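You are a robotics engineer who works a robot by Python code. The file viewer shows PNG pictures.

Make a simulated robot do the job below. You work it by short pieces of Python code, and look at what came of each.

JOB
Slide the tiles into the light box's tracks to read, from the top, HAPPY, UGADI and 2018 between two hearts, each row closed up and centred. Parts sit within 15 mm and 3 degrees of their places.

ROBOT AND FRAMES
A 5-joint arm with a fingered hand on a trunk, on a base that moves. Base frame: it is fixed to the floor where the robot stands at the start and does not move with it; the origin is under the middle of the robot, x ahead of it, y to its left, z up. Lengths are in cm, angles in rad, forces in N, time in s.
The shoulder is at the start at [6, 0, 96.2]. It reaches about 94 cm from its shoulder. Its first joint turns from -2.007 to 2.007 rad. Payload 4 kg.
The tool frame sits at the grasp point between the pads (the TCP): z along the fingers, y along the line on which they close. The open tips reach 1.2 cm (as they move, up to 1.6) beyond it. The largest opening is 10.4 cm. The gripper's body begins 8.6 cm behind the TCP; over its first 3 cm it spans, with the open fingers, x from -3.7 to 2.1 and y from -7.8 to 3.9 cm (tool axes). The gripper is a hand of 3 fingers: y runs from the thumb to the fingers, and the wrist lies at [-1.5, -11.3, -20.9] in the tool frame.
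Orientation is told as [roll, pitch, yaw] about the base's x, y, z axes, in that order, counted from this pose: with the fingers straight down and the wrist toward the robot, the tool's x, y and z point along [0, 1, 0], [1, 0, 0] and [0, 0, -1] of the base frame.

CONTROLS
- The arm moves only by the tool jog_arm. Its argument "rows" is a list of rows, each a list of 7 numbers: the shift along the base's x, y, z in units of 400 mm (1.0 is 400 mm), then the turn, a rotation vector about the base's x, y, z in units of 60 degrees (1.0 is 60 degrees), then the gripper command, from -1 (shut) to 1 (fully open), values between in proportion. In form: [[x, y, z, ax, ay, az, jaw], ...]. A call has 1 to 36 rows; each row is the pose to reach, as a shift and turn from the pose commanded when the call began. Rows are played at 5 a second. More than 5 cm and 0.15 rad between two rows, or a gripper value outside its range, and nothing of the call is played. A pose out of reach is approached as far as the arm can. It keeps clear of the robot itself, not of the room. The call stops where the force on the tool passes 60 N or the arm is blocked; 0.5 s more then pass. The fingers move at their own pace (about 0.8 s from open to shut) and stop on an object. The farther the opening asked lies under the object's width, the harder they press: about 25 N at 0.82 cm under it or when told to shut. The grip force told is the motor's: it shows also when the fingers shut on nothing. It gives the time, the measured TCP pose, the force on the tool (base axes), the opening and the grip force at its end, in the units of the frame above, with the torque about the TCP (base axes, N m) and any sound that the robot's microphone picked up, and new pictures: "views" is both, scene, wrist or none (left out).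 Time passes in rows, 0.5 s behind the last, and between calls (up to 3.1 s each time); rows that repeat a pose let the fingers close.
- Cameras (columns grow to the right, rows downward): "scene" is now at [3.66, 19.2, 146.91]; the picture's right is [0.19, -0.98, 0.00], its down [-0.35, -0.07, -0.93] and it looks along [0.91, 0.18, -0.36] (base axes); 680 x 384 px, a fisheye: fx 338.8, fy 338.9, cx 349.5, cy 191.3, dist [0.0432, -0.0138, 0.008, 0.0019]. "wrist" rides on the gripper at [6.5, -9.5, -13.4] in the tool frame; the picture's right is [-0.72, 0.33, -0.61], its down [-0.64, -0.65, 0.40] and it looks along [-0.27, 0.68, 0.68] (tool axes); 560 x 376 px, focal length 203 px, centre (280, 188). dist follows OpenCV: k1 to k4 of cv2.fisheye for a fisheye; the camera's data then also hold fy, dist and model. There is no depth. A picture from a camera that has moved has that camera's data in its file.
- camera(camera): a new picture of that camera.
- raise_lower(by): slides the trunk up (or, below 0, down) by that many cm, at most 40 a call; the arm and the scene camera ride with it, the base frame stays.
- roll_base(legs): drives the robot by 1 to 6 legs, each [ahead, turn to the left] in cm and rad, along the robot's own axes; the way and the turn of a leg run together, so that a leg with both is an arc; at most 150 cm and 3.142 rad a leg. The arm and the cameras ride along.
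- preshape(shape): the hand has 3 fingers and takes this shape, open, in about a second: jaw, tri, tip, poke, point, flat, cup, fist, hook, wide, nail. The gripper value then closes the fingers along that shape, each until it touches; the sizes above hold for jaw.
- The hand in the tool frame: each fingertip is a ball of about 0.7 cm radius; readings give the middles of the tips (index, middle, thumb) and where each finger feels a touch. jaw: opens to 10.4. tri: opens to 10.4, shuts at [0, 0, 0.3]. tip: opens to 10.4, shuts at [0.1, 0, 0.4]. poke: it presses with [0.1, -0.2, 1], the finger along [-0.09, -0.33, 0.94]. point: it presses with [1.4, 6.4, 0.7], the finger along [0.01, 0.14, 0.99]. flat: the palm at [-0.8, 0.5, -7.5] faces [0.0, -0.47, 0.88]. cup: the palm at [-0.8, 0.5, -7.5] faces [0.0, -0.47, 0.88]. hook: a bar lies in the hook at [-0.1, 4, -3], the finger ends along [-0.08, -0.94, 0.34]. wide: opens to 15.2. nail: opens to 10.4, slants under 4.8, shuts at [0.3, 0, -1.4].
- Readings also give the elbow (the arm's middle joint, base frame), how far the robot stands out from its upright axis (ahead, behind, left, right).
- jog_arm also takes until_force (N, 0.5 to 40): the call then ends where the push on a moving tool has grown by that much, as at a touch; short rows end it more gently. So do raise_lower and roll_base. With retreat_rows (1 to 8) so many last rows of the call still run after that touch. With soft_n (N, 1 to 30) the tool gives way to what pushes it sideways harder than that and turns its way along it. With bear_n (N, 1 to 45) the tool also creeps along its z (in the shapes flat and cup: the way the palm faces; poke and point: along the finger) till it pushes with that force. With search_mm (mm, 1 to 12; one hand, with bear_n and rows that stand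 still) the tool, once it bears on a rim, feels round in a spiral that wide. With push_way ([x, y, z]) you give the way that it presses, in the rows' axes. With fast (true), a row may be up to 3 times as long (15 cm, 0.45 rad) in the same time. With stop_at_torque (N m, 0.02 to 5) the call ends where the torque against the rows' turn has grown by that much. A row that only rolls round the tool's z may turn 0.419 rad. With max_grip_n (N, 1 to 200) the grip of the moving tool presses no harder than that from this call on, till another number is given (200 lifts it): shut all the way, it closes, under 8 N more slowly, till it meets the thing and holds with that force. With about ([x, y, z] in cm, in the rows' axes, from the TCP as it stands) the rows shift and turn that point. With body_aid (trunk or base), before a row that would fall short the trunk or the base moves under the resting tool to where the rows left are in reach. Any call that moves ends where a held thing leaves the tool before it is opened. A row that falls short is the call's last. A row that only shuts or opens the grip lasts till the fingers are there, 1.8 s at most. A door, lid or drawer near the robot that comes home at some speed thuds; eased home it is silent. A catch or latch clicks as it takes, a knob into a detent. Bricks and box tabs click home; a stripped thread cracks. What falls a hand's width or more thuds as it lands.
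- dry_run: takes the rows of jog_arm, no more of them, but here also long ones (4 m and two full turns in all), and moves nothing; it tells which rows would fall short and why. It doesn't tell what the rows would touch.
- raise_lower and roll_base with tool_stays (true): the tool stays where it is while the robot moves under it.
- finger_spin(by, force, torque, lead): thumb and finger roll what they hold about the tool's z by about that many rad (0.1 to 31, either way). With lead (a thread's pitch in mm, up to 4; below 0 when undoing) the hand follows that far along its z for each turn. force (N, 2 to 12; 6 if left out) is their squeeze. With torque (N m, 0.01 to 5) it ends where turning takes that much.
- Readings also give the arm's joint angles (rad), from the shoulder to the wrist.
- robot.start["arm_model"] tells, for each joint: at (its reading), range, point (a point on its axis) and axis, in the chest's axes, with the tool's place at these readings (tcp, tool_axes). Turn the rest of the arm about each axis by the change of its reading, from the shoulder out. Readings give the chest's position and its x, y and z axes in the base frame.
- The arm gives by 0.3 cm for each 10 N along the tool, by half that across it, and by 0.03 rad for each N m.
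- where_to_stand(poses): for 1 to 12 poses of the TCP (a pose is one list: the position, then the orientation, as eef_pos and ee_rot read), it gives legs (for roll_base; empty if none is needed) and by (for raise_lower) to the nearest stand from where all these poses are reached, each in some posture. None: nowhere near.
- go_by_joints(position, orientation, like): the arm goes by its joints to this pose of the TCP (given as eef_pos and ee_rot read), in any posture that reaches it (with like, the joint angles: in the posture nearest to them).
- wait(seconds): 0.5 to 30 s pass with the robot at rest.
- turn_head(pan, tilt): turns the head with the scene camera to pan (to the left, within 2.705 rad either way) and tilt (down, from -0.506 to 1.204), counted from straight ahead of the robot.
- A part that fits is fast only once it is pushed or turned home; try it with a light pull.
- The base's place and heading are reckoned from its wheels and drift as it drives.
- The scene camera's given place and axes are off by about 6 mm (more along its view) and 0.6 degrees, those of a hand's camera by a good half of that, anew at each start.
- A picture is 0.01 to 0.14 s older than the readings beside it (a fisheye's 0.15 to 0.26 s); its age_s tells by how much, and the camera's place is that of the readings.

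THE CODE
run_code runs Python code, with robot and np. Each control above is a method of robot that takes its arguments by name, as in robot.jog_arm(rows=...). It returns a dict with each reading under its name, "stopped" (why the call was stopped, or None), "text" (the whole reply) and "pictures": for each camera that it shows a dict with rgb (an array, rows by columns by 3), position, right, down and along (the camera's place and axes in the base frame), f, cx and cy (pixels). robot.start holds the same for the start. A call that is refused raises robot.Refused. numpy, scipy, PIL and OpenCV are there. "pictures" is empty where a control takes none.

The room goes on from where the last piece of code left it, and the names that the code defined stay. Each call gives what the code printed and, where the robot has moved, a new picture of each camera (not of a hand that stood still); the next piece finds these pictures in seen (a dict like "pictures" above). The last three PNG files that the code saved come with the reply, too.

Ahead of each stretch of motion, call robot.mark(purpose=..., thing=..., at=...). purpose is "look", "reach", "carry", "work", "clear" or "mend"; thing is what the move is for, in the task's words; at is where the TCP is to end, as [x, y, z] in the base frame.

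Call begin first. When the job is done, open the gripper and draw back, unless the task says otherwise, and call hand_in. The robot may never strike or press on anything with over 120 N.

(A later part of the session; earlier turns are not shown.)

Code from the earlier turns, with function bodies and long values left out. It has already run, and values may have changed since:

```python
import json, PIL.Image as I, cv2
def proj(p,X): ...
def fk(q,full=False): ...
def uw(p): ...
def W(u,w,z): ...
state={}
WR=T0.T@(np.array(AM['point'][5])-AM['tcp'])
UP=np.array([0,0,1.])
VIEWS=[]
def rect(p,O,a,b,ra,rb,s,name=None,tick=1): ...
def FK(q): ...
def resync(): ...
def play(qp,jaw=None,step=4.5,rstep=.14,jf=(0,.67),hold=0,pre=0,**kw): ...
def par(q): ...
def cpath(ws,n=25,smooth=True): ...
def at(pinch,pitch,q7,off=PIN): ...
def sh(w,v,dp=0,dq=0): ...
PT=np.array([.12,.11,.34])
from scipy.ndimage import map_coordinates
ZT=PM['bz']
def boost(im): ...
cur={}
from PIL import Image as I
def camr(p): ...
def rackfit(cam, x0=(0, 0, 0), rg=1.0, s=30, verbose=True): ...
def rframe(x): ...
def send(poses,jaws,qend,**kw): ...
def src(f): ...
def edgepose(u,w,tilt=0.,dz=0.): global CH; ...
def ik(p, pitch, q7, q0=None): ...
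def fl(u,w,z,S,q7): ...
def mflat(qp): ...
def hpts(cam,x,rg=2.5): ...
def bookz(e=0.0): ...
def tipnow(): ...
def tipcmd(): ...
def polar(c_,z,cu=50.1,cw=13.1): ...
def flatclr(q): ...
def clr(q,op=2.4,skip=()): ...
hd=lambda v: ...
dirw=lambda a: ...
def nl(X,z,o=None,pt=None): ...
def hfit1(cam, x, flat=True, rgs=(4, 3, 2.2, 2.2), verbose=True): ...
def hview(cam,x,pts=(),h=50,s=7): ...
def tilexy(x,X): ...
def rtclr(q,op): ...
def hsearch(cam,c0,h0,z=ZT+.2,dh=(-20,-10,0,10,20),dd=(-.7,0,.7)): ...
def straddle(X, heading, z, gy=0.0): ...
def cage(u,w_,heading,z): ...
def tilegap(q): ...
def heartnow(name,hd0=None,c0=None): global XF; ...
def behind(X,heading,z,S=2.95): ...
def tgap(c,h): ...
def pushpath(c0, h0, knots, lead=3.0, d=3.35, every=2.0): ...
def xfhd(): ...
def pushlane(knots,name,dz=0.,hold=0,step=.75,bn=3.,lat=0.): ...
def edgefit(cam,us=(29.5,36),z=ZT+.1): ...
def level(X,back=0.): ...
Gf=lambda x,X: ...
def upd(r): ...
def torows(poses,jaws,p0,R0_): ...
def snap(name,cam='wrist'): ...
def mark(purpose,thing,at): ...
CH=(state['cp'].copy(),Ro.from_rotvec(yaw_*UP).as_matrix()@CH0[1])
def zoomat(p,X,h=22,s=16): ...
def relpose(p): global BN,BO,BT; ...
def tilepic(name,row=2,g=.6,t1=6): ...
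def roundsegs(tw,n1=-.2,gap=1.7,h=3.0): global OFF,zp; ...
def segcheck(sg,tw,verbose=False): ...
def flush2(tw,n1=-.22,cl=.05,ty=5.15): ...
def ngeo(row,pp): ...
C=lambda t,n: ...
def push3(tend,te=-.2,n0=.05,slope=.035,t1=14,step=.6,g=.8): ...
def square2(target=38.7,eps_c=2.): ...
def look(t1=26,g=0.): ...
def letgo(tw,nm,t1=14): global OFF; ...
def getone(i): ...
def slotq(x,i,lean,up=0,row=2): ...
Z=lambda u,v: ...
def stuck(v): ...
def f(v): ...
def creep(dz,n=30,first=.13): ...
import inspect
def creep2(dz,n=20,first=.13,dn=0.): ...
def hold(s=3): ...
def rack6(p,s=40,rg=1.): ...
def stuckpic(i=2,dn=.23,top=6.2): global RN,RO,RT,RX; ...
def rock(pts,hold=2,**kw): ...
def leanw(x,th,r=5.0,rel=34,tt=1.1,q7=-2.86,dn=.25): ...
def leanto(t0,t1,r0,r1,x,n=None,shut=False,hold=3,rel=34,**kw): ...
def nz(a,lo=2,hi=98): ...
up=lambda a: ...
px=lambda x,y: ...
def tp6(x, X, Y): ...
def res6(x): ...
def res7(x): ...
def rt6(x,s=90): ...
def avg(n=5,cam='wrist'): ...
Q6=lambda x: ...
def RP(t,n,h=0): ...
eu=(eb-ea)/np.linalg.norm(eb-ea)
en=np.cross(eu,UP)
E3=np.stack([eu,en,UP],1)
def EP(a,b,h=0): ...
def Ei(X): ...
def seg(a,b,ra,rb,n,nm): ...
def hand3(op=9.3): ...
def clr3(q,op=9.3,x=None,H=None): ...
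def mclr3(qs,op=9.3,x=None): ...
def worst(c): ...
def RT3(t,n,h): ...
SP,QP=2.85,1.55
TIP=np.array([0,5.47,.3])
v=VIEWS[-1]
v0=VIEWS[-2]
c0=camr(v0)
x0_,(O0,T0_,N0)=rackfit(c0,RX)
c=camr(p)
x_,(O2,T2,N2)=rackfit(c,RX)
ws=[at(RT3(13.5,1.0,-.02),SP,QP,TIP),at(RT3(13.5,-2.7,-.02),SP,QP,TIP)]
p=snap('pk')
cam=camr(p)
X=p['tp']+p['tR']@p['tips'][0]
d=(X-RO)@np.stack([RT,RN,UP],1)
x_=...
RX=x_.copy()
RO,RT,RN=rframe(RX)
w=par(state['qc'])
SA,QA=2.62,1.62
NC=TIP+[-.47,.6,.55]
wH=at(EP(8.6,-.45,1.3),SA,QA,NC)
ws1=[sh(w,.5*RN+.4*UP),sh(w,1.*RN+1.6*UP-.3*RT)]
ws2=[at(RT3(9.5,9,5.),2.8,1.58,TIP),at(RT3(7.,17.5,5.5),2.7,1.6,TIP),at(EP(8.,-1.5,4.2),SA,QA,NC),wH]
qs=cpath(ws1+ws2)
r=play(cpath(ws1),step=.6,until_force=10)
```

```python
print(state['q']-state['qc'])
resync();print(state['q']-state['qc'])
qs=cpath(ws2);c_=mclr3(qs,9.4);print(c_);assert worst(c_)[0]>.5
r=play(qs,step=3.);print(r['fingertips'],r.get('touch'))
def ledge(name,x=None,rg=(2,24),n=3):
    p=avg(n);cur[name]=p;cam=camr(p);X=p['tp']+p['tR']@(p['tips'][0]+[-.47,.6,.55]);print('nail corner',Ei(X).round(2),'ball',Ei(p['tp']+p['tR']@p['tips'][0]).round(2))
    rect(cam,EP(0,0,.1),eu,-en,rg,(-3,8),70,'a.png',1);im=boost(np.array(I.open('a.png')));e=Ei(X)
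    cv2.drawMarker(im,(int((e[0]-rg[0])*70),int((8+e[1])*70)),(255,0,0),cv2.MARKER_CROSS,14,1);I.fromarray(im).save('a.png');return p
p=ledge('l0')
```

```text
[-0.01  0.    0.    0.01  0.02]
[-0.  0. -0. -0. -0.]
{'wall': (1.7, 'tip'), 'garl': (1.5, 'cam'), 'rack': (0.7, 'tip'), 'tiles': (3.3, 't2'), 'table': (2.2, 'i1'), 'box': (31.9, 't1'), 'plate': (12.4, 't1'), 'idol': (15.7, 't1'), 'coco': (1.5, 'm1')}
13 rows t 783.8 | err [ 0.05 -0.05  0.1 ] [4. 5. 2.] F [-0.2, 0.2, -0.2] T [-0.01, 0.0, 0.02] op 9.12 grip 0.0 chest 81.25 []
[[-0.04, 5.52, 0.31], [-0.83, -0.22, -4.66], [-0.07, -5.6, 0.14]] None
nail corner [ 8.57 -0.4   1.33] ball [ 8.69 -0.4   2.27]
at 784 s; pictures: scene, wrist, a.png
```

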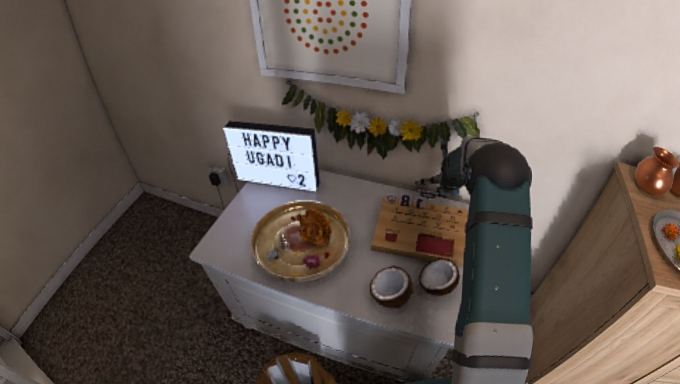

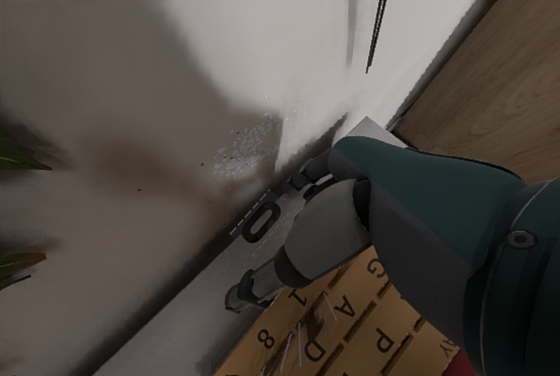

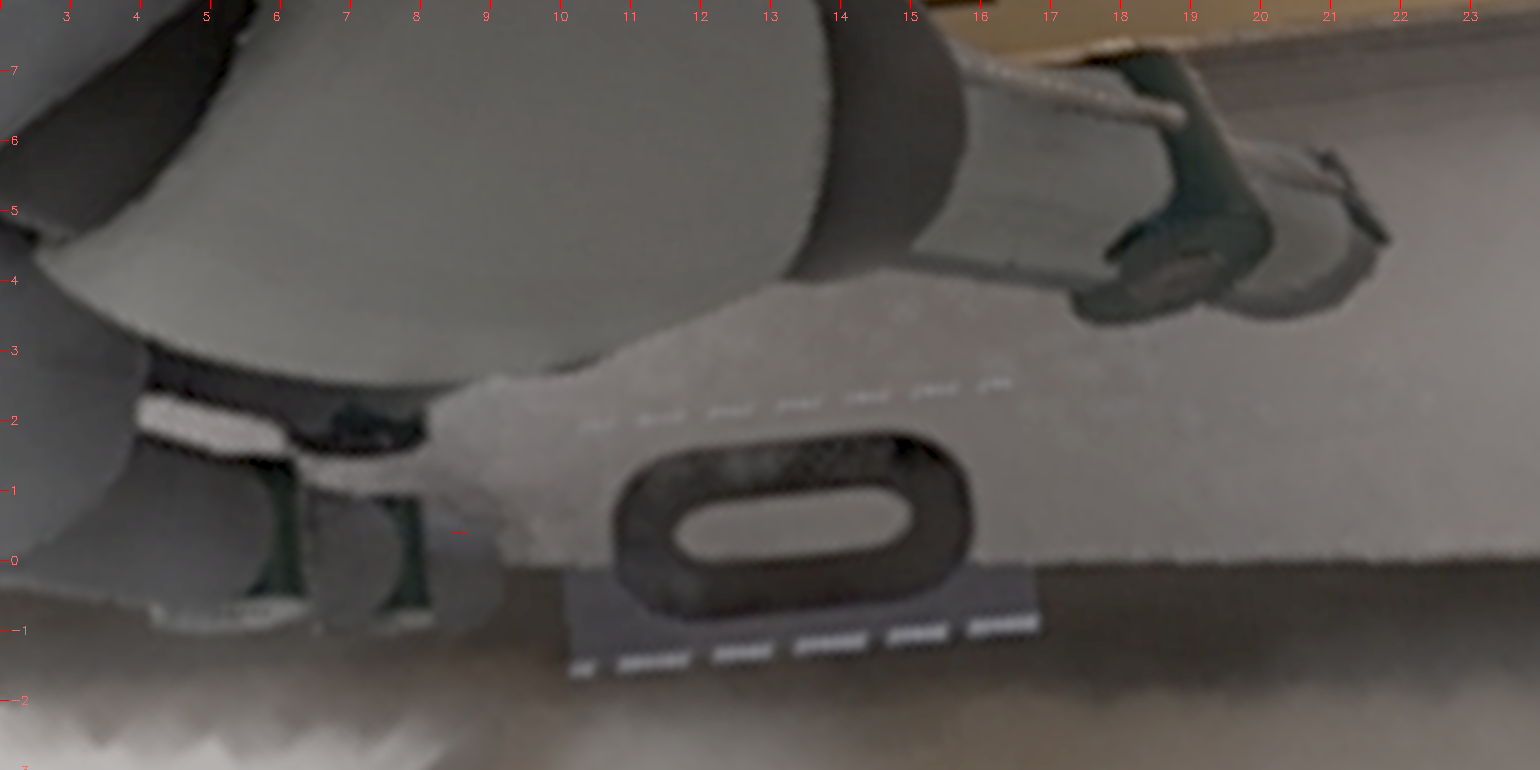

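```python
from scipy.ndimage import gaussian_filter
def ring(hx,hy,r,n=28):
    out=[]
    for sx,sy,a0 in((1,1,0),(-1,1,90),(-1,-1,180),(1,-1,270)):
        for a in np.radians(np.linspace(a0,a0+90,6)):out.append((sx*(hx-r)+r*np.cos(a),sy*(hy-r)+r*np.sin(a),np.cos(a),np.sin(a)))
    for x in np.linspace(-(hx-r),hx-r,7)[1:-1]:out+=[(x,hy,0,1),(x,-hy,0,-1)]
    return np.array(out)
RG=np.vstack([ring(2.56,1.25,1.2),ring(1.70,.53,.52)*[1,1,-1,-1]])
def zfit(cam,z0,h=.12,span=(.8,.8,12),verbose=True):
    # flat 0 tile: (a,b,theta) in the rear edge's frame; theta: its lower end turned from +a toward the front
    g=gaussian_filter(np.log(cam['rgb'].astype(float).mean(2)+8),.5)
    def sc(z):
        c,s=np.cos(z[2]),np.sin(z[2]);ex=c*eu-s*en;ey=s*eu+c*en;P=EP(z[0],z[1],h)+RG[:,:1]*ex+RG[:,1:2]*ey;Nn=RG[:,2:3]*ex+RG[:,3:]*ey
        v=lambda X:map_coordinates(g,proj(cam,X).T[::-1],order=1)
        return -np.clip(v(P+.11*Nn)-v(P-.11*Nn),-.15,.6).mean()
    G=[(sc(z),z) for z in (np.array(z0)+[da,db,np.radians(dt)] for da in np.arange(-span[0],span[0]+.01,.16) for db in np.arange(-span[1],span[1]+.01,.16) for dt in np.arange(-span[2],span[2]+1,4))]
    from scipy.optimize import minimize
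    z=min(G,key=lambda v:v[0])[1];o=minimize(sc,z,method='Nelder-Mead',options=dict(initial_simplex=z+np.vstack([[0,0,0],np.diag([.08,.08,.03])])))
    if verbose:print('0 at a %.2f b %.2f theta %.1f score %.2f'%(o.x[0],o.x[1],np.degrees(o.x[2]),-o.fun))
    return o.x
def zc(z,x,y,h=.1):c,s=np.cos(z[2]),np.sin(z[2]);return EP(z[0],z[1],h)+x*(c*eu-s*en)+y*(s*eu+c*en)
def zi(z,X):c,s=np.cos(z[2]),np.sin(z[2]);d=X-EP(z[0],z[1]);return np.array([d@(c*eu-s*en),d@(s*eu+c*en),d[2]])
def zview(p,z,X=None,s=60):
    cam=camr(p);ra=(z[0]-9,z[0]+9);rb=(-z[1]-5,-z[1]+6);rect(cam,EP(0,0,.1),eu,-en,ra,rb,s,'a.png',1);im=boost(np.array(I.open('a.png')))
    f=lambda X:(int((Ei(X)[0]-ra[0])*s),int((rb[1]+Ei(X)[1])*s))
    for x,y in((3.35,1.73),(-3.35,1.73),(3.35,-1.73),(-3.35,-1.73)):cv2.drawMarker(im,f(zc(z,x,y)),(0,255,0),cv2.MARKER_CROSS,14,1)
    for v in RG[::2]:cv2.circle(im,f(zc(z,v[0],v[1])),1,(255,255,0),-1)
    if X is not None:cv2.drawMarker(im,f(X),(255,0,0),cv2.MARKER_CROSS,14,1)
    I.fromarray(im).save('a.png')
Z=zfit(camr(p),[13.35,-.5,np.radians(6)])
w1=at(EP(8.8,-.40,.12),SA,QA,NC)
r=play(cpath([w1]),step=.45);r2=None
r=send([FK(state['qc'])]*3,[state['jaw']]*3,state['qc'],bear_n=2,push_way=[0,0,-1]);print(r['fingertips'],r.get('touch'))
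p=avg(3);X=p['tp']+p['tR']@(p['tips'][0]+[-.47,.6,.55]);print('nail',Ei(X).round(2));Z=zfit(camr(p),Z);zview(p,Z,X)
if r.get('touch'):print('touch at',Ei(p['tp']+p['tR']@np.array(r['touch'][0])).round(2))
```

```text
0 at a 13.34 b -0.50 theta 6.4 score 0.54
4 rows t 785.0 | err [-0.08  0.01  0.04] [1. 4. 1.] F [0.1, 0.1, 1.7] T [-0.02, 0.01, -0.01] op 9.12 grip 0.0 chest 81.25 ['touch: [[-0.46, 6.13, 0.76], -, -]']
3 rows t 786.1 | err [-0.03 -0.1  -0.06] [1. 4. 3.] F [0.4, -0.8, 1.9] T [-0.09, 0.0, -0.02] op 8.9 grip 0.0 chest 81.24 ['mean force: [0.11, 0.03, 2.62]', 'touch: [[-0.55, 5.76, 0.82], -, -]']
[[0.01, 5.33, 0.26], [-0.83, -0.22, -4.66], [0.05, -5.58, 0.28]] [[-0.55, 5.76, 0.82], None, None]
nail [ 8.78 -0.41  0.17]
0 at a 13.31 b -0.49 theta 6.1 score 0.52
touch at [ 8.9  -0.55  0.21]
at 786 s; pictures: scene, wrist, a.png
```

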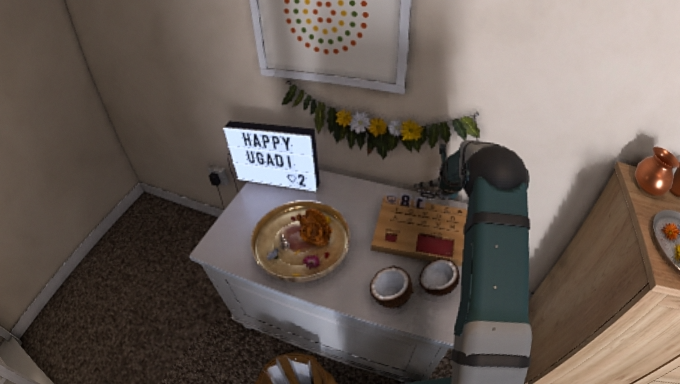

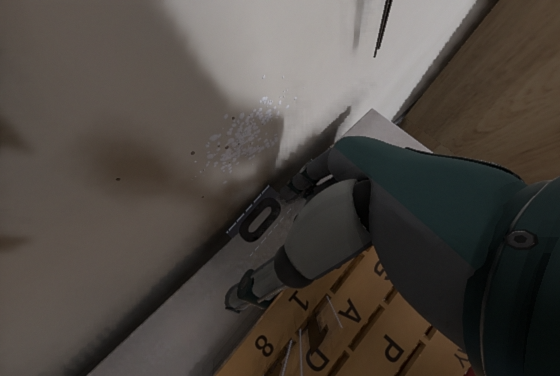

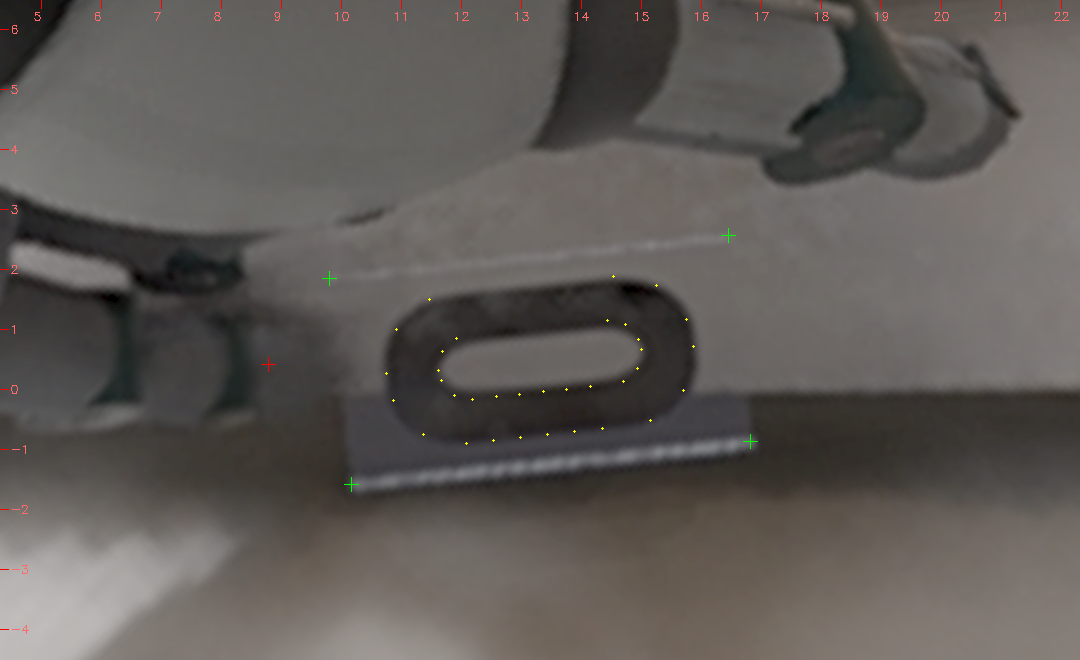

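```python
def npush(pts,step=.5,bn=2.,S=None,q7=None,fitspan=(1.,.8,16)):
    # pts: nail corner's way in the edge frame; optional (S,q7) per point
    global Z
    w=par(state['qc']);P_,R=FK(state['qc']);Xc=P_+R@NC;Xr=state['p']+state['R']@(np.array(state['r']['fingertips'][0])+[-.47,.6,.55]);eo=(Xr-Xc)*[1,1,0]*.6;h=Ei(Xc)[2]
    ws=[at(EP(v[0],v[1],h)-eo,*(v[2:] if len(v)>2 else w[3:]),NC) for v in pts]
    qs=cpath(ws);c_=mclr3(qs,9.4);print(c_);assert worst(c_)[0]>.4
    zp=simpush(Z,[Ei(Xr)[:2]]+[v[:2] for v in pts])
    r=play(qs,step=step,bear_n=bn,push_way=[0,0,-1]);print(r['fingertips'][0],r.get('touch'))
    p=avg(3);cur['np']=p;X=p['tp']+p['tR']@(p['tips'][0]+[-.47,.6,.55]);print('expected',zp[:2].round(2),'%.0f'%np.degrees(zp[2]))
    Z=zfit(camr(p),zp,span=fitspan);print('nail',Ei(X).round(2),'in tile',zi(Z,X).round(2));zview(p,Z,X);return r
def simpush(z,pts,c2=4.4,mu=.4,hx=3.35,hy=1.73,trace=False):
    z=np.array(z,float);pts=np.array(pts,float);T=[]
    for a,b in zip(pts[:-1],pts[1:]):
        n=max(1,int(np.linalg.norm(b-a)/.02))
        for k in range(1,n+1):
            P=a+(b-a)*k/n;v=(b-a)/n;c,s=np.cos(z[2]),np.sin(z[2]);Rm=np.array([[c,s],[-s,c]]);r=Rm.T@(P-z[:2]);vl=Rm.T@v
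            pen=np.array([hx,hy])-np.abs(r)
            if pen.min()<=0:continue
            i=int(pen.argmin());nn=np.zeros(2);nn[i]=-np.sign(r[i]);tt=np.array([-nn[1],nn[0]]);J=np.array([-r[1],r[0]]);K=np.eye(2)+np.outer(J,J)/c2
            vl=vl*min(1,pen[i]/max(vl@nn,1e-9)) if vl@nn>0 else nn*pen[i]
            f=np.linalg.solve(K,vl)
            if abs(f@tt)>mu*(f@nn):f=nn+mu*np.sign(f@tt)*tt;f=f*pen[i]/(nn@K@f)
            z[:2]+=Rm@f;z[2]-=J@f/c2
        T.append(z.copy())
    return T if trace else z
for b_ in(-.45,-.25,-.1):print(b_,[(z[:2].round(2),round(np.degrees(z[2]))) for z in simpush(Z,[(8.8,-.42),(9.7,b_),(12,b_),(14,b_),(16,b_)],trace=True)])
r=npush([(9.6,-.27),(12.1,-.22)])
```

```text
-0.45 [(array([13.31, -0.49]), 6), (array([15.36, -0.51]), 6), (array([17.36, -0.55]), 7), (array([19.36, -0.6 ]), 8)]
-0.25 [(array([13.31, -0.49]), 6), (array([15.33, -0.62]), 8), (array([17.3 , -0.82]), 12), (array([19.24, -1.11]), 17)]
-0.1 [(array([13.31, -0.49]), 6), (array([15.3, -0.7]), 10), (array([17.22, -1.01]), 15), (array([19.06, -1.46]), 23)]
{'wall': (1.5, 'tip'), 'garl': (1.4, 'cam'), 'rack': (2.0, 'm1'), 'tiles': (2.6, 't3'), 'table': (1.0, 'i1'), 'box': (28.6, 't1'), 'plate': (21.9, 't1'), 'idol': (25.5, 't1'), 'coco': (14.8, 'p3')}
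9 rows t 788.9 | err [-0.01 -0.34  0.13] [-1.  1. -5.] F [-1.7, 1.1, 3.5] T [-0.13, 0.07, -0.04] op 9.02 grip 0.0 chest 81.25 ['touch: [[-0.48, 6.0, 0.81], -, -]']
[-0.04, 5.37, 0.37] [[-0.48, 6.0, 0.81], None, None]
expected [15.43 -0.62] 9
0 at a 15.19 b -0.64 theta 7.2 score 0.55
nail [11.97 -0.05  0.24] in tile [-3.27  0.18  0.24]
at 789 s; pictures: scene, wrist, a.png
```

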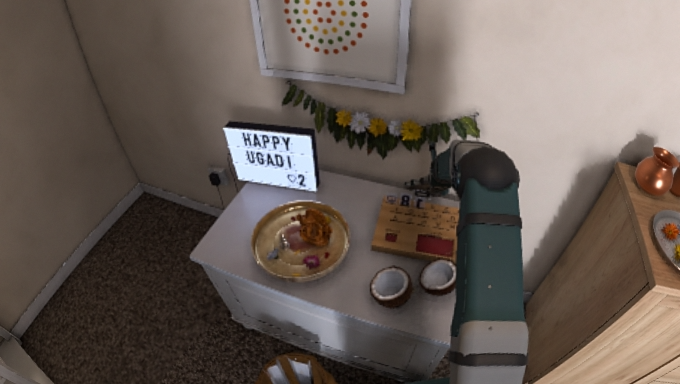

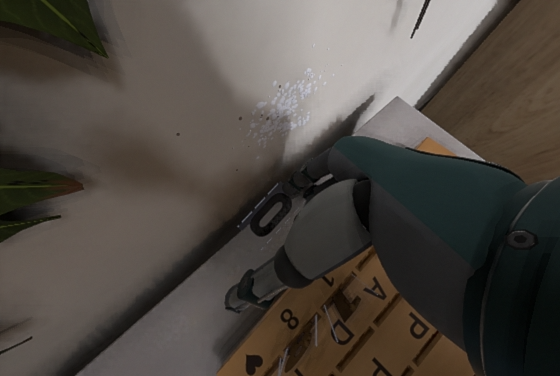

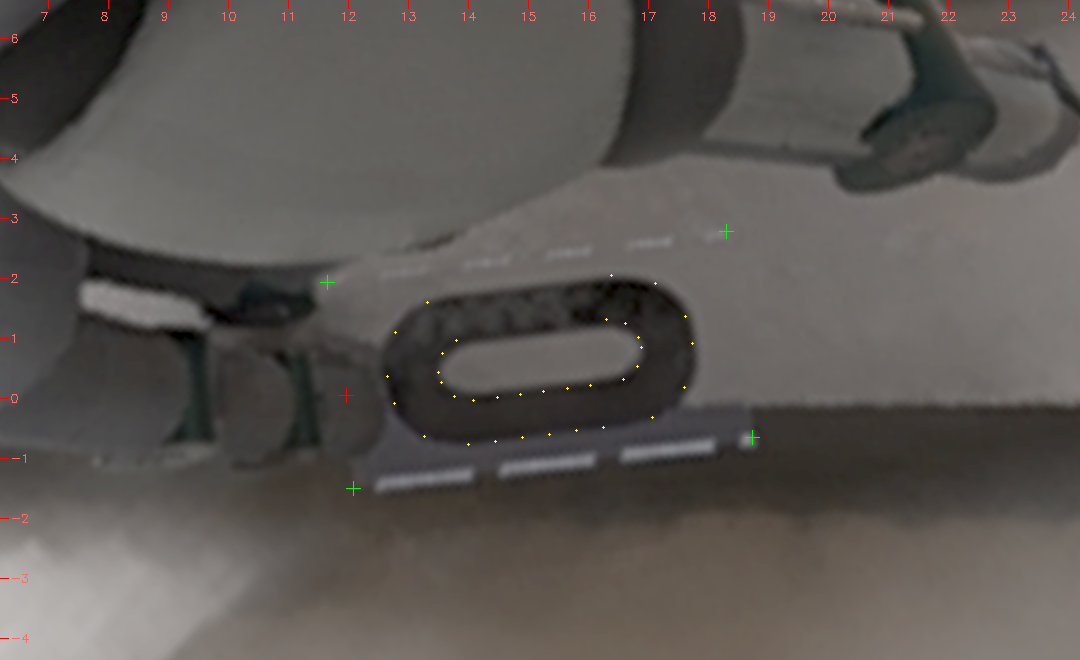

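```python
print([(z[:2].round(2),round(np.degrees(z[2]))) for z in simpush(Z,[(11.97,-.1),(13.5,-.2),(16.5,-.27)],trace=True)])
r=npush([(13.5,-.24),(16.5,-.33)],step=.6)
```

```text
[(array([16.69, -0.86]), 9), (array([19.54, -1.44]), 19)]
{'wall': (1.5, 'tip'), 'garl': (0.4, 'cam'), 'rack': (2.4, 'm1'), 'tiles': (1.4, 'body'), 'table': (1.0, 'i1'), 'box': (24.4, 't1'), 'plate': (18.8, 't1'), 'idol': (22.6, 'body'), 'coco': (15.6, 'p3')}
Traceback (most recent call last):
  File "code415", line 2, in <module>
    r=npush([(13.5,-.24),(16.5,-.33)],step=.6)
  File "code414", line 6, in npush
    qs=cpath(ws);c_=mclr3(qs,9.4);print(c_);assert worst(c_)[0]>.4
                                                   ^^^^^^^^^^^^^^^
AssertionError
at 789 s; pictures: none, as the robot has not moved
```

```python
r=npush([(13.5,-.24,2.605,1.62),(16.5,-.33,2.585,1.62)],step=.6)
```

```text
{'wall': (1.5, 'tip'), 'garl': (0.9, 'cam'), 'rack': (2.3, 'm1'), 'tiles': (1.0, 'body'), 'table': (1.0, 'i1'), 'box': (24.4, 't1'), 'plate': (18.6, 't1'), 'idol': (22.4, 'body'), 'coco': (15.5, 'p3')}
10 rows t 791.4 | err [-0.02 -0.31  0.2 ] [1. 7. 0.] F [-0.9, 0.1, 3.6] T [-0.2, 0.05, -0.05] op 9.39 grip 0.2 chest 81.25 ['touch: [[-0.49, 6.29, 0.61], -, -]']
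[-0.08, 5.54, 0.31] [[-0.49, 6.29, 0.61], None, None]
expected [19.56 -1.48] 17
0 at a 18.41 b -1.01 theta 0.6 score 0.20
nail [16.28 -0.26  0.23] in tile [-2.13  0.73  0.23]
at 791 s; pictures: scene, wrist, a.png
```

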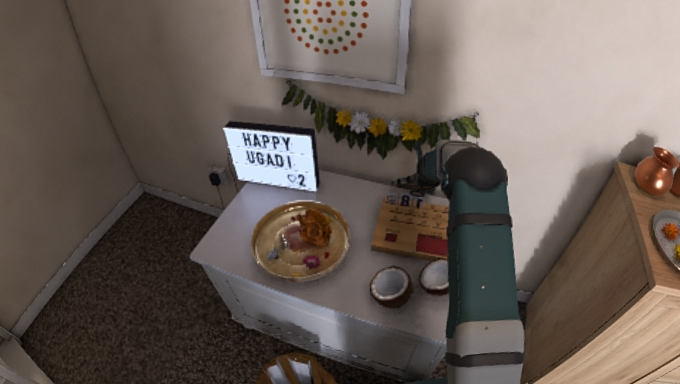

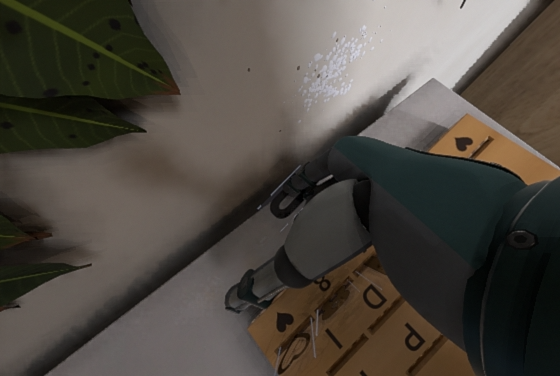

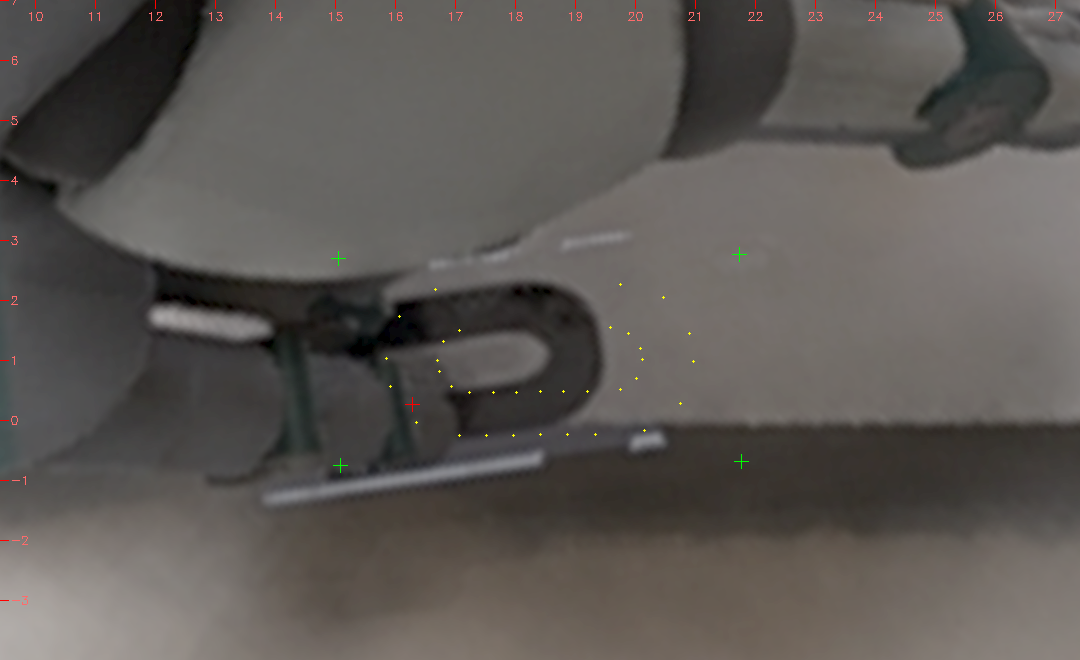

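```python
Z=zfit(camr(cur['np']),[16.9,-.88,np.radians(8.5)],span=(.4,.4,4))
for S,q7 in((2.6,1.62),(2.6,1.35),(2.65,1.3),(2.7,1.2),(2.7,1.1),(2.6,1.2)):
    o=[]
    for a,b in((13,-.5),(17,-1),(21,-1.8),(25,-2.4),(29,-3.4),(33,-5)):
        w=at(EP(a,b,.1),S,q7,NC);q,e=ik(w[:3],S,q7);o.append(worst({k:v for k,v in clr3(q,10.2).items() if k!='table'}))
        if a==13:R=FK(q)[1];print(S,q7,'x',(R[:,0]@E3).round(2),'y',(R[:,1]@E3).round(2),'z',(R[:,2]@E3).round(2))
    print('   ',o)
```

```text
0 at a 16.83 b -0.83 theta 13.4 score 0.35
2.6 1.62 x [0.16 0.84 0.51] y [-0.71  0.46 -0.54] z [ 0.69  0.28 -0.67]
    [(1.6, 'wall', 'tip'), (0.6, 'tiles', 'body'), (0.4, 'tiles', 'body'), (0.4, 'tiles', 'body'), (0.2, 'tiles', 'body'), (0.2, 'tiles', 'body')]
2.6 1.35 x [0.41 0.76 0.5 ] y [-0.65  0.63 -0.43] z [ 0.64  0.15 -0.75]
    [(0.5, 'tiles', 't2'), (0.1, 'tiles', 't2'), (-0.3, 'tiles', 't2'), (1.1, 'tiles', 'body'), (0.9, 'tiles', 'body'), (1.2, 'tiles', 'body')]
2.65 1.3 x [0.46 0.76 0.45] y [-0.64  0.64 -0.43] z [ 0.62  0.09 -0.78]
    [(0.7, 'tiles', 't2'), (0.3, 'tiles', 't1'), (-0.2, 'tiles', 't2'), (1.5, 'tiles', 't3'), (1.6, 'tiles', 'body'), (1.8, 'tiles', 'body')]
2.7 1.2 x [0.55 0.74 0.4 ] y [-0.6   0.68 -0.42] z [ 0.58  0.01 -0.82]
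    [(0.4, 'tiles', 't1'), (-0.0, 'tiles', 't1'), (-0.3, 'tiles', 't2'), (1.7, 'tiles', 't3'), (2.0, 'rack', 'm1'), (2.5, 'tiles', 'body')]
2.7 1.1 x [0.63 0.68 0.38] y [-0.56  0.73 -0.39] z [ 0.54 -0.03 -0.84]
    [(-0.2, 'tiles', 't1'), (-0.7, 'tiles', 't1'), (-0.8, 'tiles', 't2'), (1.4, 'tiles', 't3'), (2.0, 'rack', 'm1'), (2.7, 'tiles', 'body')]
2.6 1.2 x [0.54 0.69 0.48] y [-0.6   0.72 -0.37] z [ 0.6   0.09 -0.8 ]
    [(-0.5, 'tiles', 't2'), (-0.9, 'tiles', 't2'), (-1.1, 'tiles', 't2'), (0.9, 'tiles', 't3'), (1.2, 'tiles', 'body'), (1.5, 'tiles', 'body')]
at 791 s; pictures: none, as the robot has not moved
```

```python
SA,QA=2.64,1.45
for a,b in((13,-.5),(17,-.9),(21,-1.3),(25,-2.)):
    w=at(EP(a,b,.1),SA,QA,NC);print(worst({k:v for k,v in clr3(ik(w[:3],SA,QA)[0],10.2).items() if k!='table'}))
resync();w=par(state['qc']);NC=np.array([-.47,6.4,.85])
ws=[sh(w,.55*UP-.1*en),sh(w,1.1*UP-.4*eu-.15*en),at(EP(12.5,-.6,1.),SA,QA,NC)]
qs=cpath(ws);print(mclr3(qs,10.2))
r=play(qs,step=.8,jaw=1.,jf=(.4,.9));print(r['fingertips'],r.get('touch'))
p=avg(3);X=p['tp']+p['tR']@(p['tips'][0]+[-.47,.6,.55]);print('nail',Ei(X).round(2));Z=zfit(camr(p),Z);zview(p,Z,X)
```

```text
(1.5, 'wall', 'i1')
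(1.3, 'tiles', 't2')
(1.1, 'tiles', 't2')
(1.6, 'tiles', 'body')
{'wall': (1.4, 'tip'), 'garl': (1.0, 'cam'), 'rack': (2.7, 'm1'), 'tiles': (1.4, 'body'), 'table': (1.0, 'i1'), 'box': (24.3, 't1'), 'plate': (18.6, 't1'), 'idol': (22.5, 't1'), 'coco': (16.2, 'p3')}
8 rows t 793.4 | err [ 0.01  0.4  -0.3 ] [ 5. -3. -3.] F [-0.7, -0.5, 0.3] T [-0.02, 0.0, 0.03] op 9.74 grip 0.0 chest 81.25 []
[[-0.01, 5.81, 0.16], [-0.83, -0.22, -4.66], [0.01, -5.85, 0.19]] None
nail [12.71 -0.91  0.76]
0 at a 16.82 b -1.05 theta 9.1 score 0.57
at 794 s; pictures: scene, wrist, a.png
```

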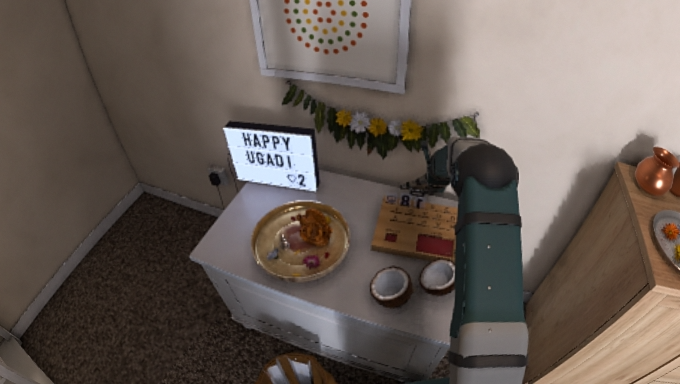

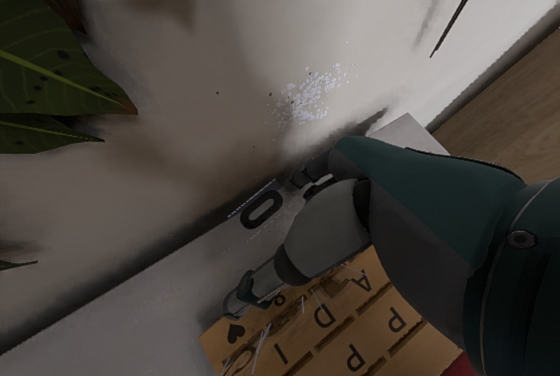

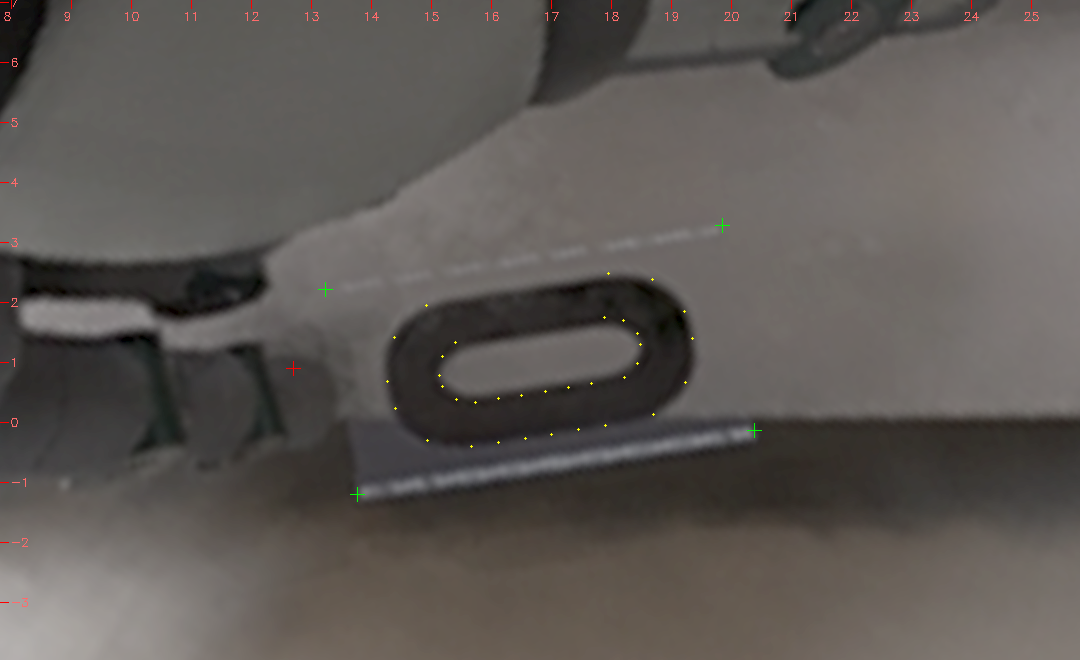

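```python
resync();NC=np.array([-.47,6.35,.75])
ws=[at(EP(12.75,-.55,.45),SA,QA,NC),at(EP(12.85,-.52,.17),SA,QA,NC)]
r=play(cpath(ws),step=.35);print(r['fingertips'][0],r.get('touch'))
r=send([FK(state['qc'])]*2,[state['jaw']]*2,state['qc'],bear_n=1.5,push_way=[0,0,-1]);print(r['fingertips'],r.get('touch'))
Xr=state['p']+state['R']@(np.array(r['fingertips'][0])+[-.47,.6,.55]);print('nail',Ei(Xr).round(2),zi(Z,Xr))
for pts in([(13.6,-.55),(17.5,-1.)],[(13.6,-.6),(17.5,-1.15)]):print([(z[:2].round(2),round(np.degrees(z[2]))) for z in simpush(Z,[Ei(Xr)[:2]]+pts,trace=True)])
```

```text
3 rows t 796.8 | err [-0.07 -0.1   0.11] [-0. -0. -0.] F [0.2, 0.0, -1.0] T [-0.01, -0.04, 0.02] op 9.74 grip 0.0 chest 81.25 []
[-0.01, 5.81, 0.16] None
2 rows t 797.5 | err [-0.05 -0.13  0.08] [-2.  0. -1.] F [-0.6, 0.2, 0.5] T [-0.1, 0.0, -0.02] op 9.74 grip 0.1 chest 81.25 ['mean force: [-0.04, 0.0, 0.11]', 'touch: [[-0.54, 6.44, 0.58], -, -]']
[[-0.01, 5.81, 0.16], [-0.83, -0.22, -4.66], [0.01, -5.85, 0.19]] [[-0.54, 6.44, 0.58], None, None]
nail [12.64 -0.44  0.26] [-4.22 -0.06  0.26]
[(array([16.91, -1.06]), 9), (array([20.78, -1.67]), 12)]
[(array([16.92, -1.06]), 9), (array([20.82, -1.6 ]), 9)]
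at 798 s; pictures: scene, wrist
```

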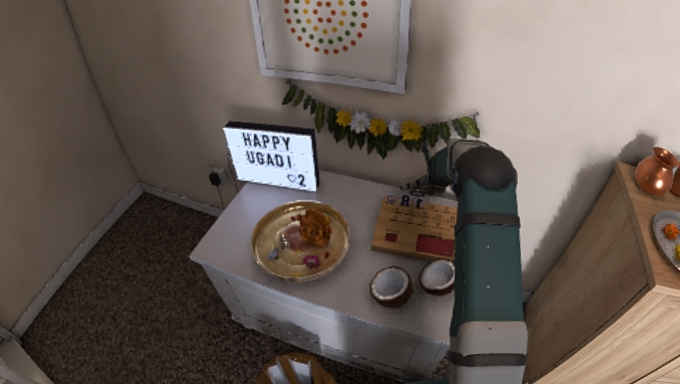

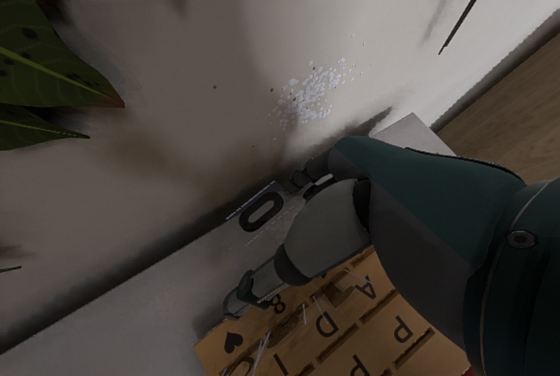

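```python
import re
src=inspect.getsource(npush).replace('mclr3(qs,9.4)','mclr3(qs,10.)');exec(src)
r=npush([(13.6,-.66),(17.6,-1.2)],step=.6,bn=2.)
```

```text
{'wall': (1.7, 'i1'), 'garl': (1.2, 'cam'), 'rack': (2.1, 'm1'), 'tiles': (0.9, 't1'), 'table': (1.0, 'i1'), 'box': (22.9, 't1'), 'plate': (16.1, 't1'), 'idol': (20.2, 't1'), 'coco': (15.8, 'p3')}
10 rows t 800.3 | err [-0.11 -0.38 -0.05] [-4. -2.  1.] F [0.2, 0.0, 2.2] T [-0.12, -0.01, 0.0] op 9.72 grip 0.1 chest 81.24 ['touch: [[-0.42, 6.55, 0.6], -, -]']
[0.11, 5.98, 0.19] [[-0.42, 6.55, 0.6], None, None]
expected [20.93 -1.54] 8
0 at a 20.50 b -1.66 theta 12.1 score 0.57
nail [17.27 -0.8   0.08] in tile [-3.34  0.16  0.08]
at 801 s; pictures: scene, wrist, a.png
```

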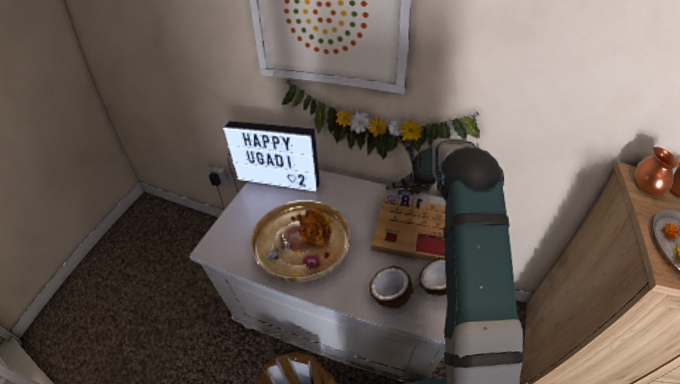

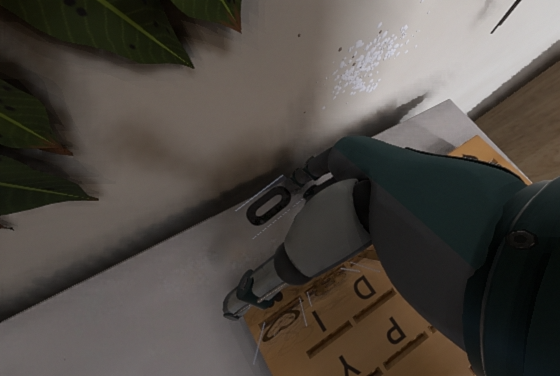

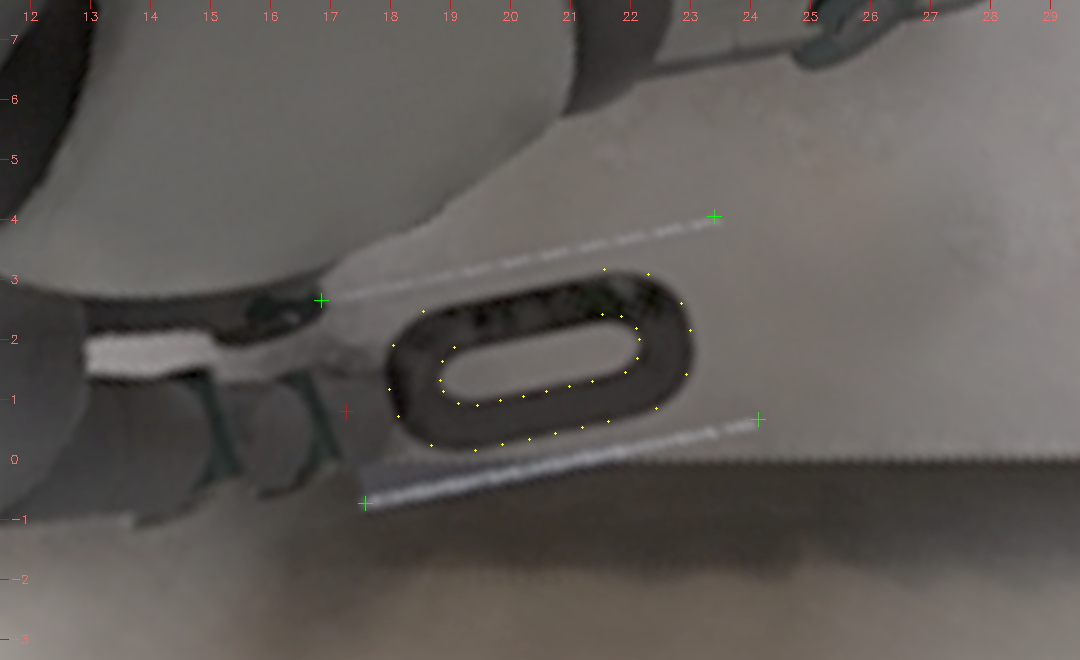

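```python
def steer(L,thw,S=None,q7=None,comp=.13,**kw):
    Xr=Ei(state['p']+state['R']@(np.array(state['r']['fingertips'][0])+[-.47,.6,.55]))[:2];best=None
    for d1 in np.radians(np.arange(-25,25.1,1.))+Z[2]:
        d2=np.radians(thw)+np.arctan2(zi(Z,EP(*Xr))[1],3.35)
        m=Xr+L*.5*np.array([np.cos(d1),-np.sin(d1)]);e=m+L*.5*np.array([np.cos(d2),-np.sin(d2)]);z=simpush(Z,[Xr,m,e]);c=abs(np.degrees(z[2])-thw)
        if best is None or c<best[0]:best=(c,m,e,z)
    c,m,e,z=best;print('plan',Xr.round(2),m.round(2),e.round(2),z[:2].round(2),round(np.degrees(z[2])))
    w=par(state['qc']);S=w[3] if S is None else S;q7=w[4] if q7 is None else q7
    return npush([(m[0]+comp,m[1]-comp,(w[3]+S)/2,(w[4]+q7)/2),(e[0]+comp,e[1]-comp,S,q7)],**kw)
r=steer(5,14,2.655,1.48,step=.7)
```

```text
plan [17.27 -0.8 ] [19.71 -1.33] [22.11 -2.05] [25.31 -3.01] 14
{'wall': (2.4, 'i1'), 'garl': (2.1, 'cam'), 'rack': (1.6, 'm1'), 'tiles': (0.8, 't1'), 'table': (1.0, 'i1'), 'box': (18.4, 't1'), 'plate': (12.5, 't1'), 'idol': (17.1, 't1'), 'coco': (16.9, 'p3')}
9 rows t 804.5 | err [-0.13 -0.24 -0.07] [-4. -3.  4.] F [-1.6, 1.0, 1.5] T [-0.17, 0.02, -0.05] op 10.37 grip 0.0 chest 81.25 ['touch: [[-0.5, 6.47, 0.51], -, -]']
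[-0.05, 5.85, 0.22] [[-0.5, 6.47, 0.51], None, None]
expected [25.48 -3.  ] 12
0 at a 25.77 b -3.14 theta 8.3 score 0.57
nail [22.2  -2.3   0.03] in tile [-3.65  0.32  0.03]
at 804 s; pictures: scene, wrist, a.png
```

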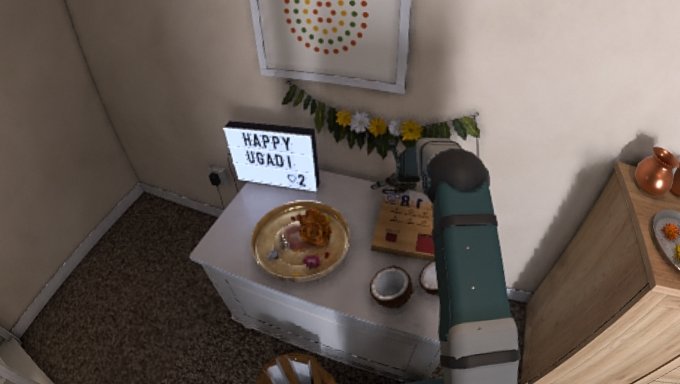

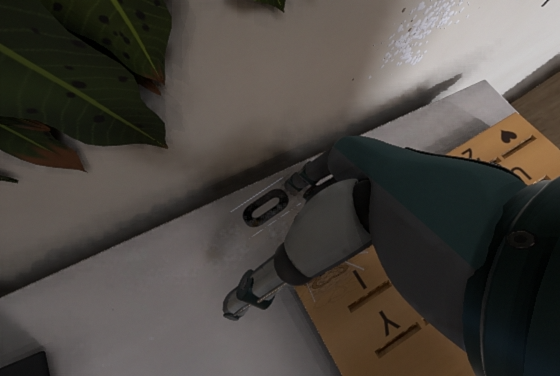

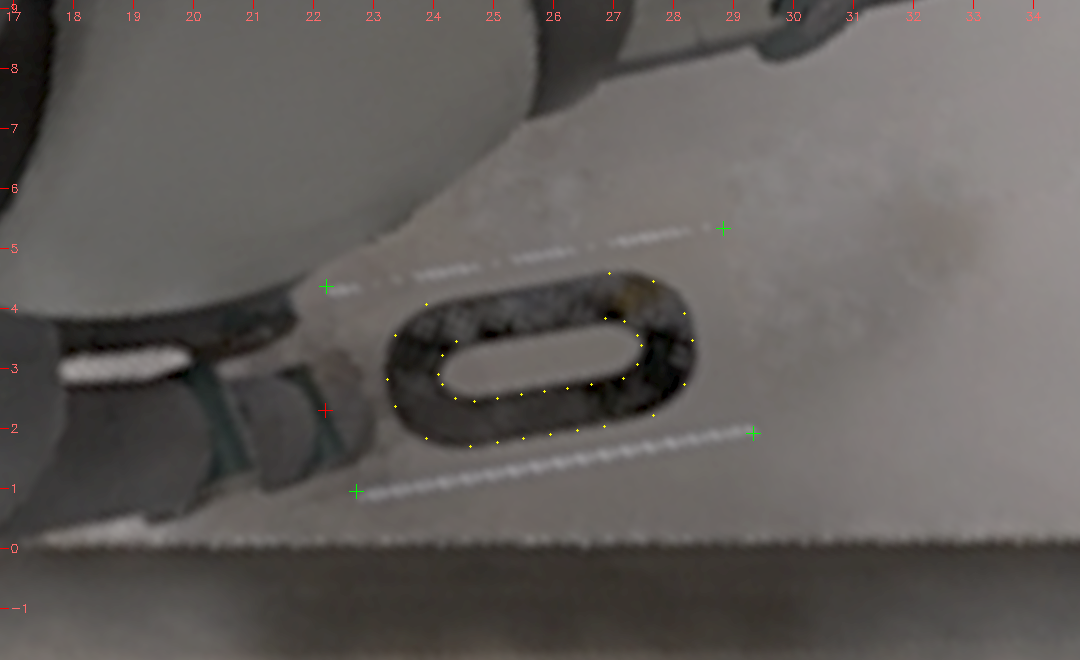

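```python
print(robot.start['arm_model'] if False else ''); print(state['r']["trunk travel left (down, up)"],state['r']['stands out'],state['r']['robot x, y, heading'])
print([ (j.get('range')) for j in robot.start['arm_model']['joints']] if 'joints' in robot.start['arm_model'] else robot.start['arm_model'])
for u in (15,22,28,34,45):
    X=W(u,-4.6,ZT+.05)
    for S in (2.2,2.35,2.5,2.65):
        for q7 in(-2.95,2.95):
            w=at(X,S,q7,PT);q,e=ik(w[:3],S,q7);P_,R=FK(q);wr=P_+R@WR;el=CH[0]+CH[1]@fk(q,True)[2][2]
            if q7<0:print(u,S,q7,'e %.2f'%e,q.round(2),'cock %.0f'%np.degrees(np.arccos(-R[2,1])),'z head %.0f'%hd(R[:,2]),'wrist',uw(wr).round(0),round(wr[2]),'elbow',uw(el).round(0),round(el[2]))
```

```text
[-32.6, 66.4] [81.3, 28.6, 32.6, 32.6] [56.18, 20.07, -0.324]
{'at': [1.21684, 0.47368, 0.0, 2.16787, 0.0, -0.14556, -0.01379], 'range': [[-1.95477, 1.95477], [-0.31416, 2.70526], [0.0, 0.0], [0.03491, 2.56563], [0.0, 0.0], [-2.00713, 2.00713], [-3.00197, 3.00197]], 'point': [[6.0, 0.0, -9.99], [6.0, 0.0, 0.01], [7.61, -4.35, 9.07], [12.52, -17.63, 28.5], [15.54, -25.81, 20.34], [19.55, -36.66, -0.82], [21.01, -40.61, -6.41]], 'axis': [[0.0, 0.0, -1.0], [0.938, 0.3466, 0.0], [0.0, 0.0, 0.0], [0.938, 0.3466, 0.0], [0.0, 0.0, 0.0], [0.938, 0.3466, 0.0], [0.2085, -0.5645, -0.7987]], 'slides': [False, False, False, False, False, False, False], 'tcp': [24.84, -46.78, -21.76], 'tool_axes': [[0.9341, 0.3569, -0.0084], [0.3569, -0.9341, -0.0001], [-0.0078, -0.0029, -1.0]]}
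15 2.2 -2.95 e 0.00 [-0.15  1.42  2.79 -2.01 -2.95] cock 9 z head 27 wrist [  5. -24.] 62 elbow [21.  1.] 83
15 2.35 -2.95 e 0.00 [-0.15  1.23  2.86 -1.73 -2.95] cock 11 z head 27 wrist [  6. -22.] 65 elbow [21.  0.] 89
15 2.5 -2.95 e 0.00 [-0.15  1.    2.89 -1.39 -2.95] cock 18 z head 27 wrist [  8. -20.] 68 elbow [19. -2.] 96
15 2.65 -2.95 e 0.00 [-0.15  0.77  2.89 -1.02 -2.95] cock 26 z head 26 wrist [  9. -18.] 70 elbow [17. -6.] 103
22 2.2 -2.95 e 0.00 [-0.34  1.26  2.75 -1.81 -2.95] cock 9 z head 38 wrist [  9. -21.] 62 elbow [26. -4.] 88
22 2.35 -2.95 e 0.00 [-0.34  1.07  2.8  -1.52 -2.95] cock 11 z head 38 wrist [ 10. -20.] 65 elbow [25. -5.] 94
22 2.5 -2.95 e 0.00 [-0.34  0.87  2.82 -1.19 -2.95] cock 18 z head 38 wrist [ 12. -18.] 68 elbow [22. -7.] 100
22 2.65 -2.95 e 0.00 [-0.34  0.7   2.8  -0.85 -2.95] cock 26 z head 37 wrist [ 14. -16.] 70 elbow [ 20. -10.] 105
28 2.2 -2.95 e 0.01 [-0.47  1.14  2.69 -1.62 -2.95] cock 9 z head 45 wrist [ 13. -20.] 62 elbow [28. -8.] 92
28 2.35 -2.95 e 0.01 [-0.47  0.96  2.72 -1.33 -2.95] cock 11 z head 45 wrist [ 14. -18.] 65 elbow [26. -9.] 98
28 2.5 -2.95 e 0.01 [-0.47  0.79  2.72 -1.02 -2.95] cock 18 z head 45 wrist [ 16. -17.] 68 elbow [ 24. -11.] 102
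28 2.65 -2.95 e 0.01 [-0.47  0.66  2.69 -0.7  -2.95] cock 26 z head 45 wrist [ 18. -15.] 70 elbow [ 21. -13.] 106
34 2.2 -2.95 e 0.01 [-0.56  1.04  2.6  -1.43 -2.95] cock 9 z head 51 wrist [ 17. -18.] 62 elbow [ 29. -11.] 95
34 2.35 -2.95 e 0.01 [-0.56  0.89  2.62 -1.15 -2.95] cock 11 z head 51 wrist [ 19. -17.] 65 elbow [ 27. -12.] 100
34 2.5 -2.95 e 0.01 [-0.56  0.75  2.6  -0.86 -2.95] cock 18 z head 50 wrist [ 21. -16.] 68 elbow [ 24. -14.] 103
34 2.65 -2.95 e 0.01 [-0.56  0.65  2.56 -0.56 -2.95] cock 26 z head 50 wrist [ 23. -14.] 70 elbow [ 22. -15.] 106
45 2.2 -2.95 e 0.01 [-0.69  0.96  2.37 -1.13 -2.95] cock 9 z head 58 wrist [ 27. -16.] 62 elbow [ 29. -15.] 98
45 2.35 -2.95 e 0.01 [-0.69  0.85  2.37 -0.87 -2.95] cock 11 z head 58 wrist [ 29. -15.] 65 elbow [ 28. -15.] 101
45 2.5 -2.95 e 0.01 [-0.69  0.76  2.34 -0.6  -2.95] cock 18 z head 58 wrist [ 31. -14.] 68 elbow [ 26. -16.] 103
45 2.65 -2.95 e 0.01 [-0.69  0.7   2.28 -0.33 -2.95] cock 26 z head 57 wrist [ 33. -13.] 70 elbow [ 25. -17.] 105
at 804 s; pictures: none, as the robot has not moved
```

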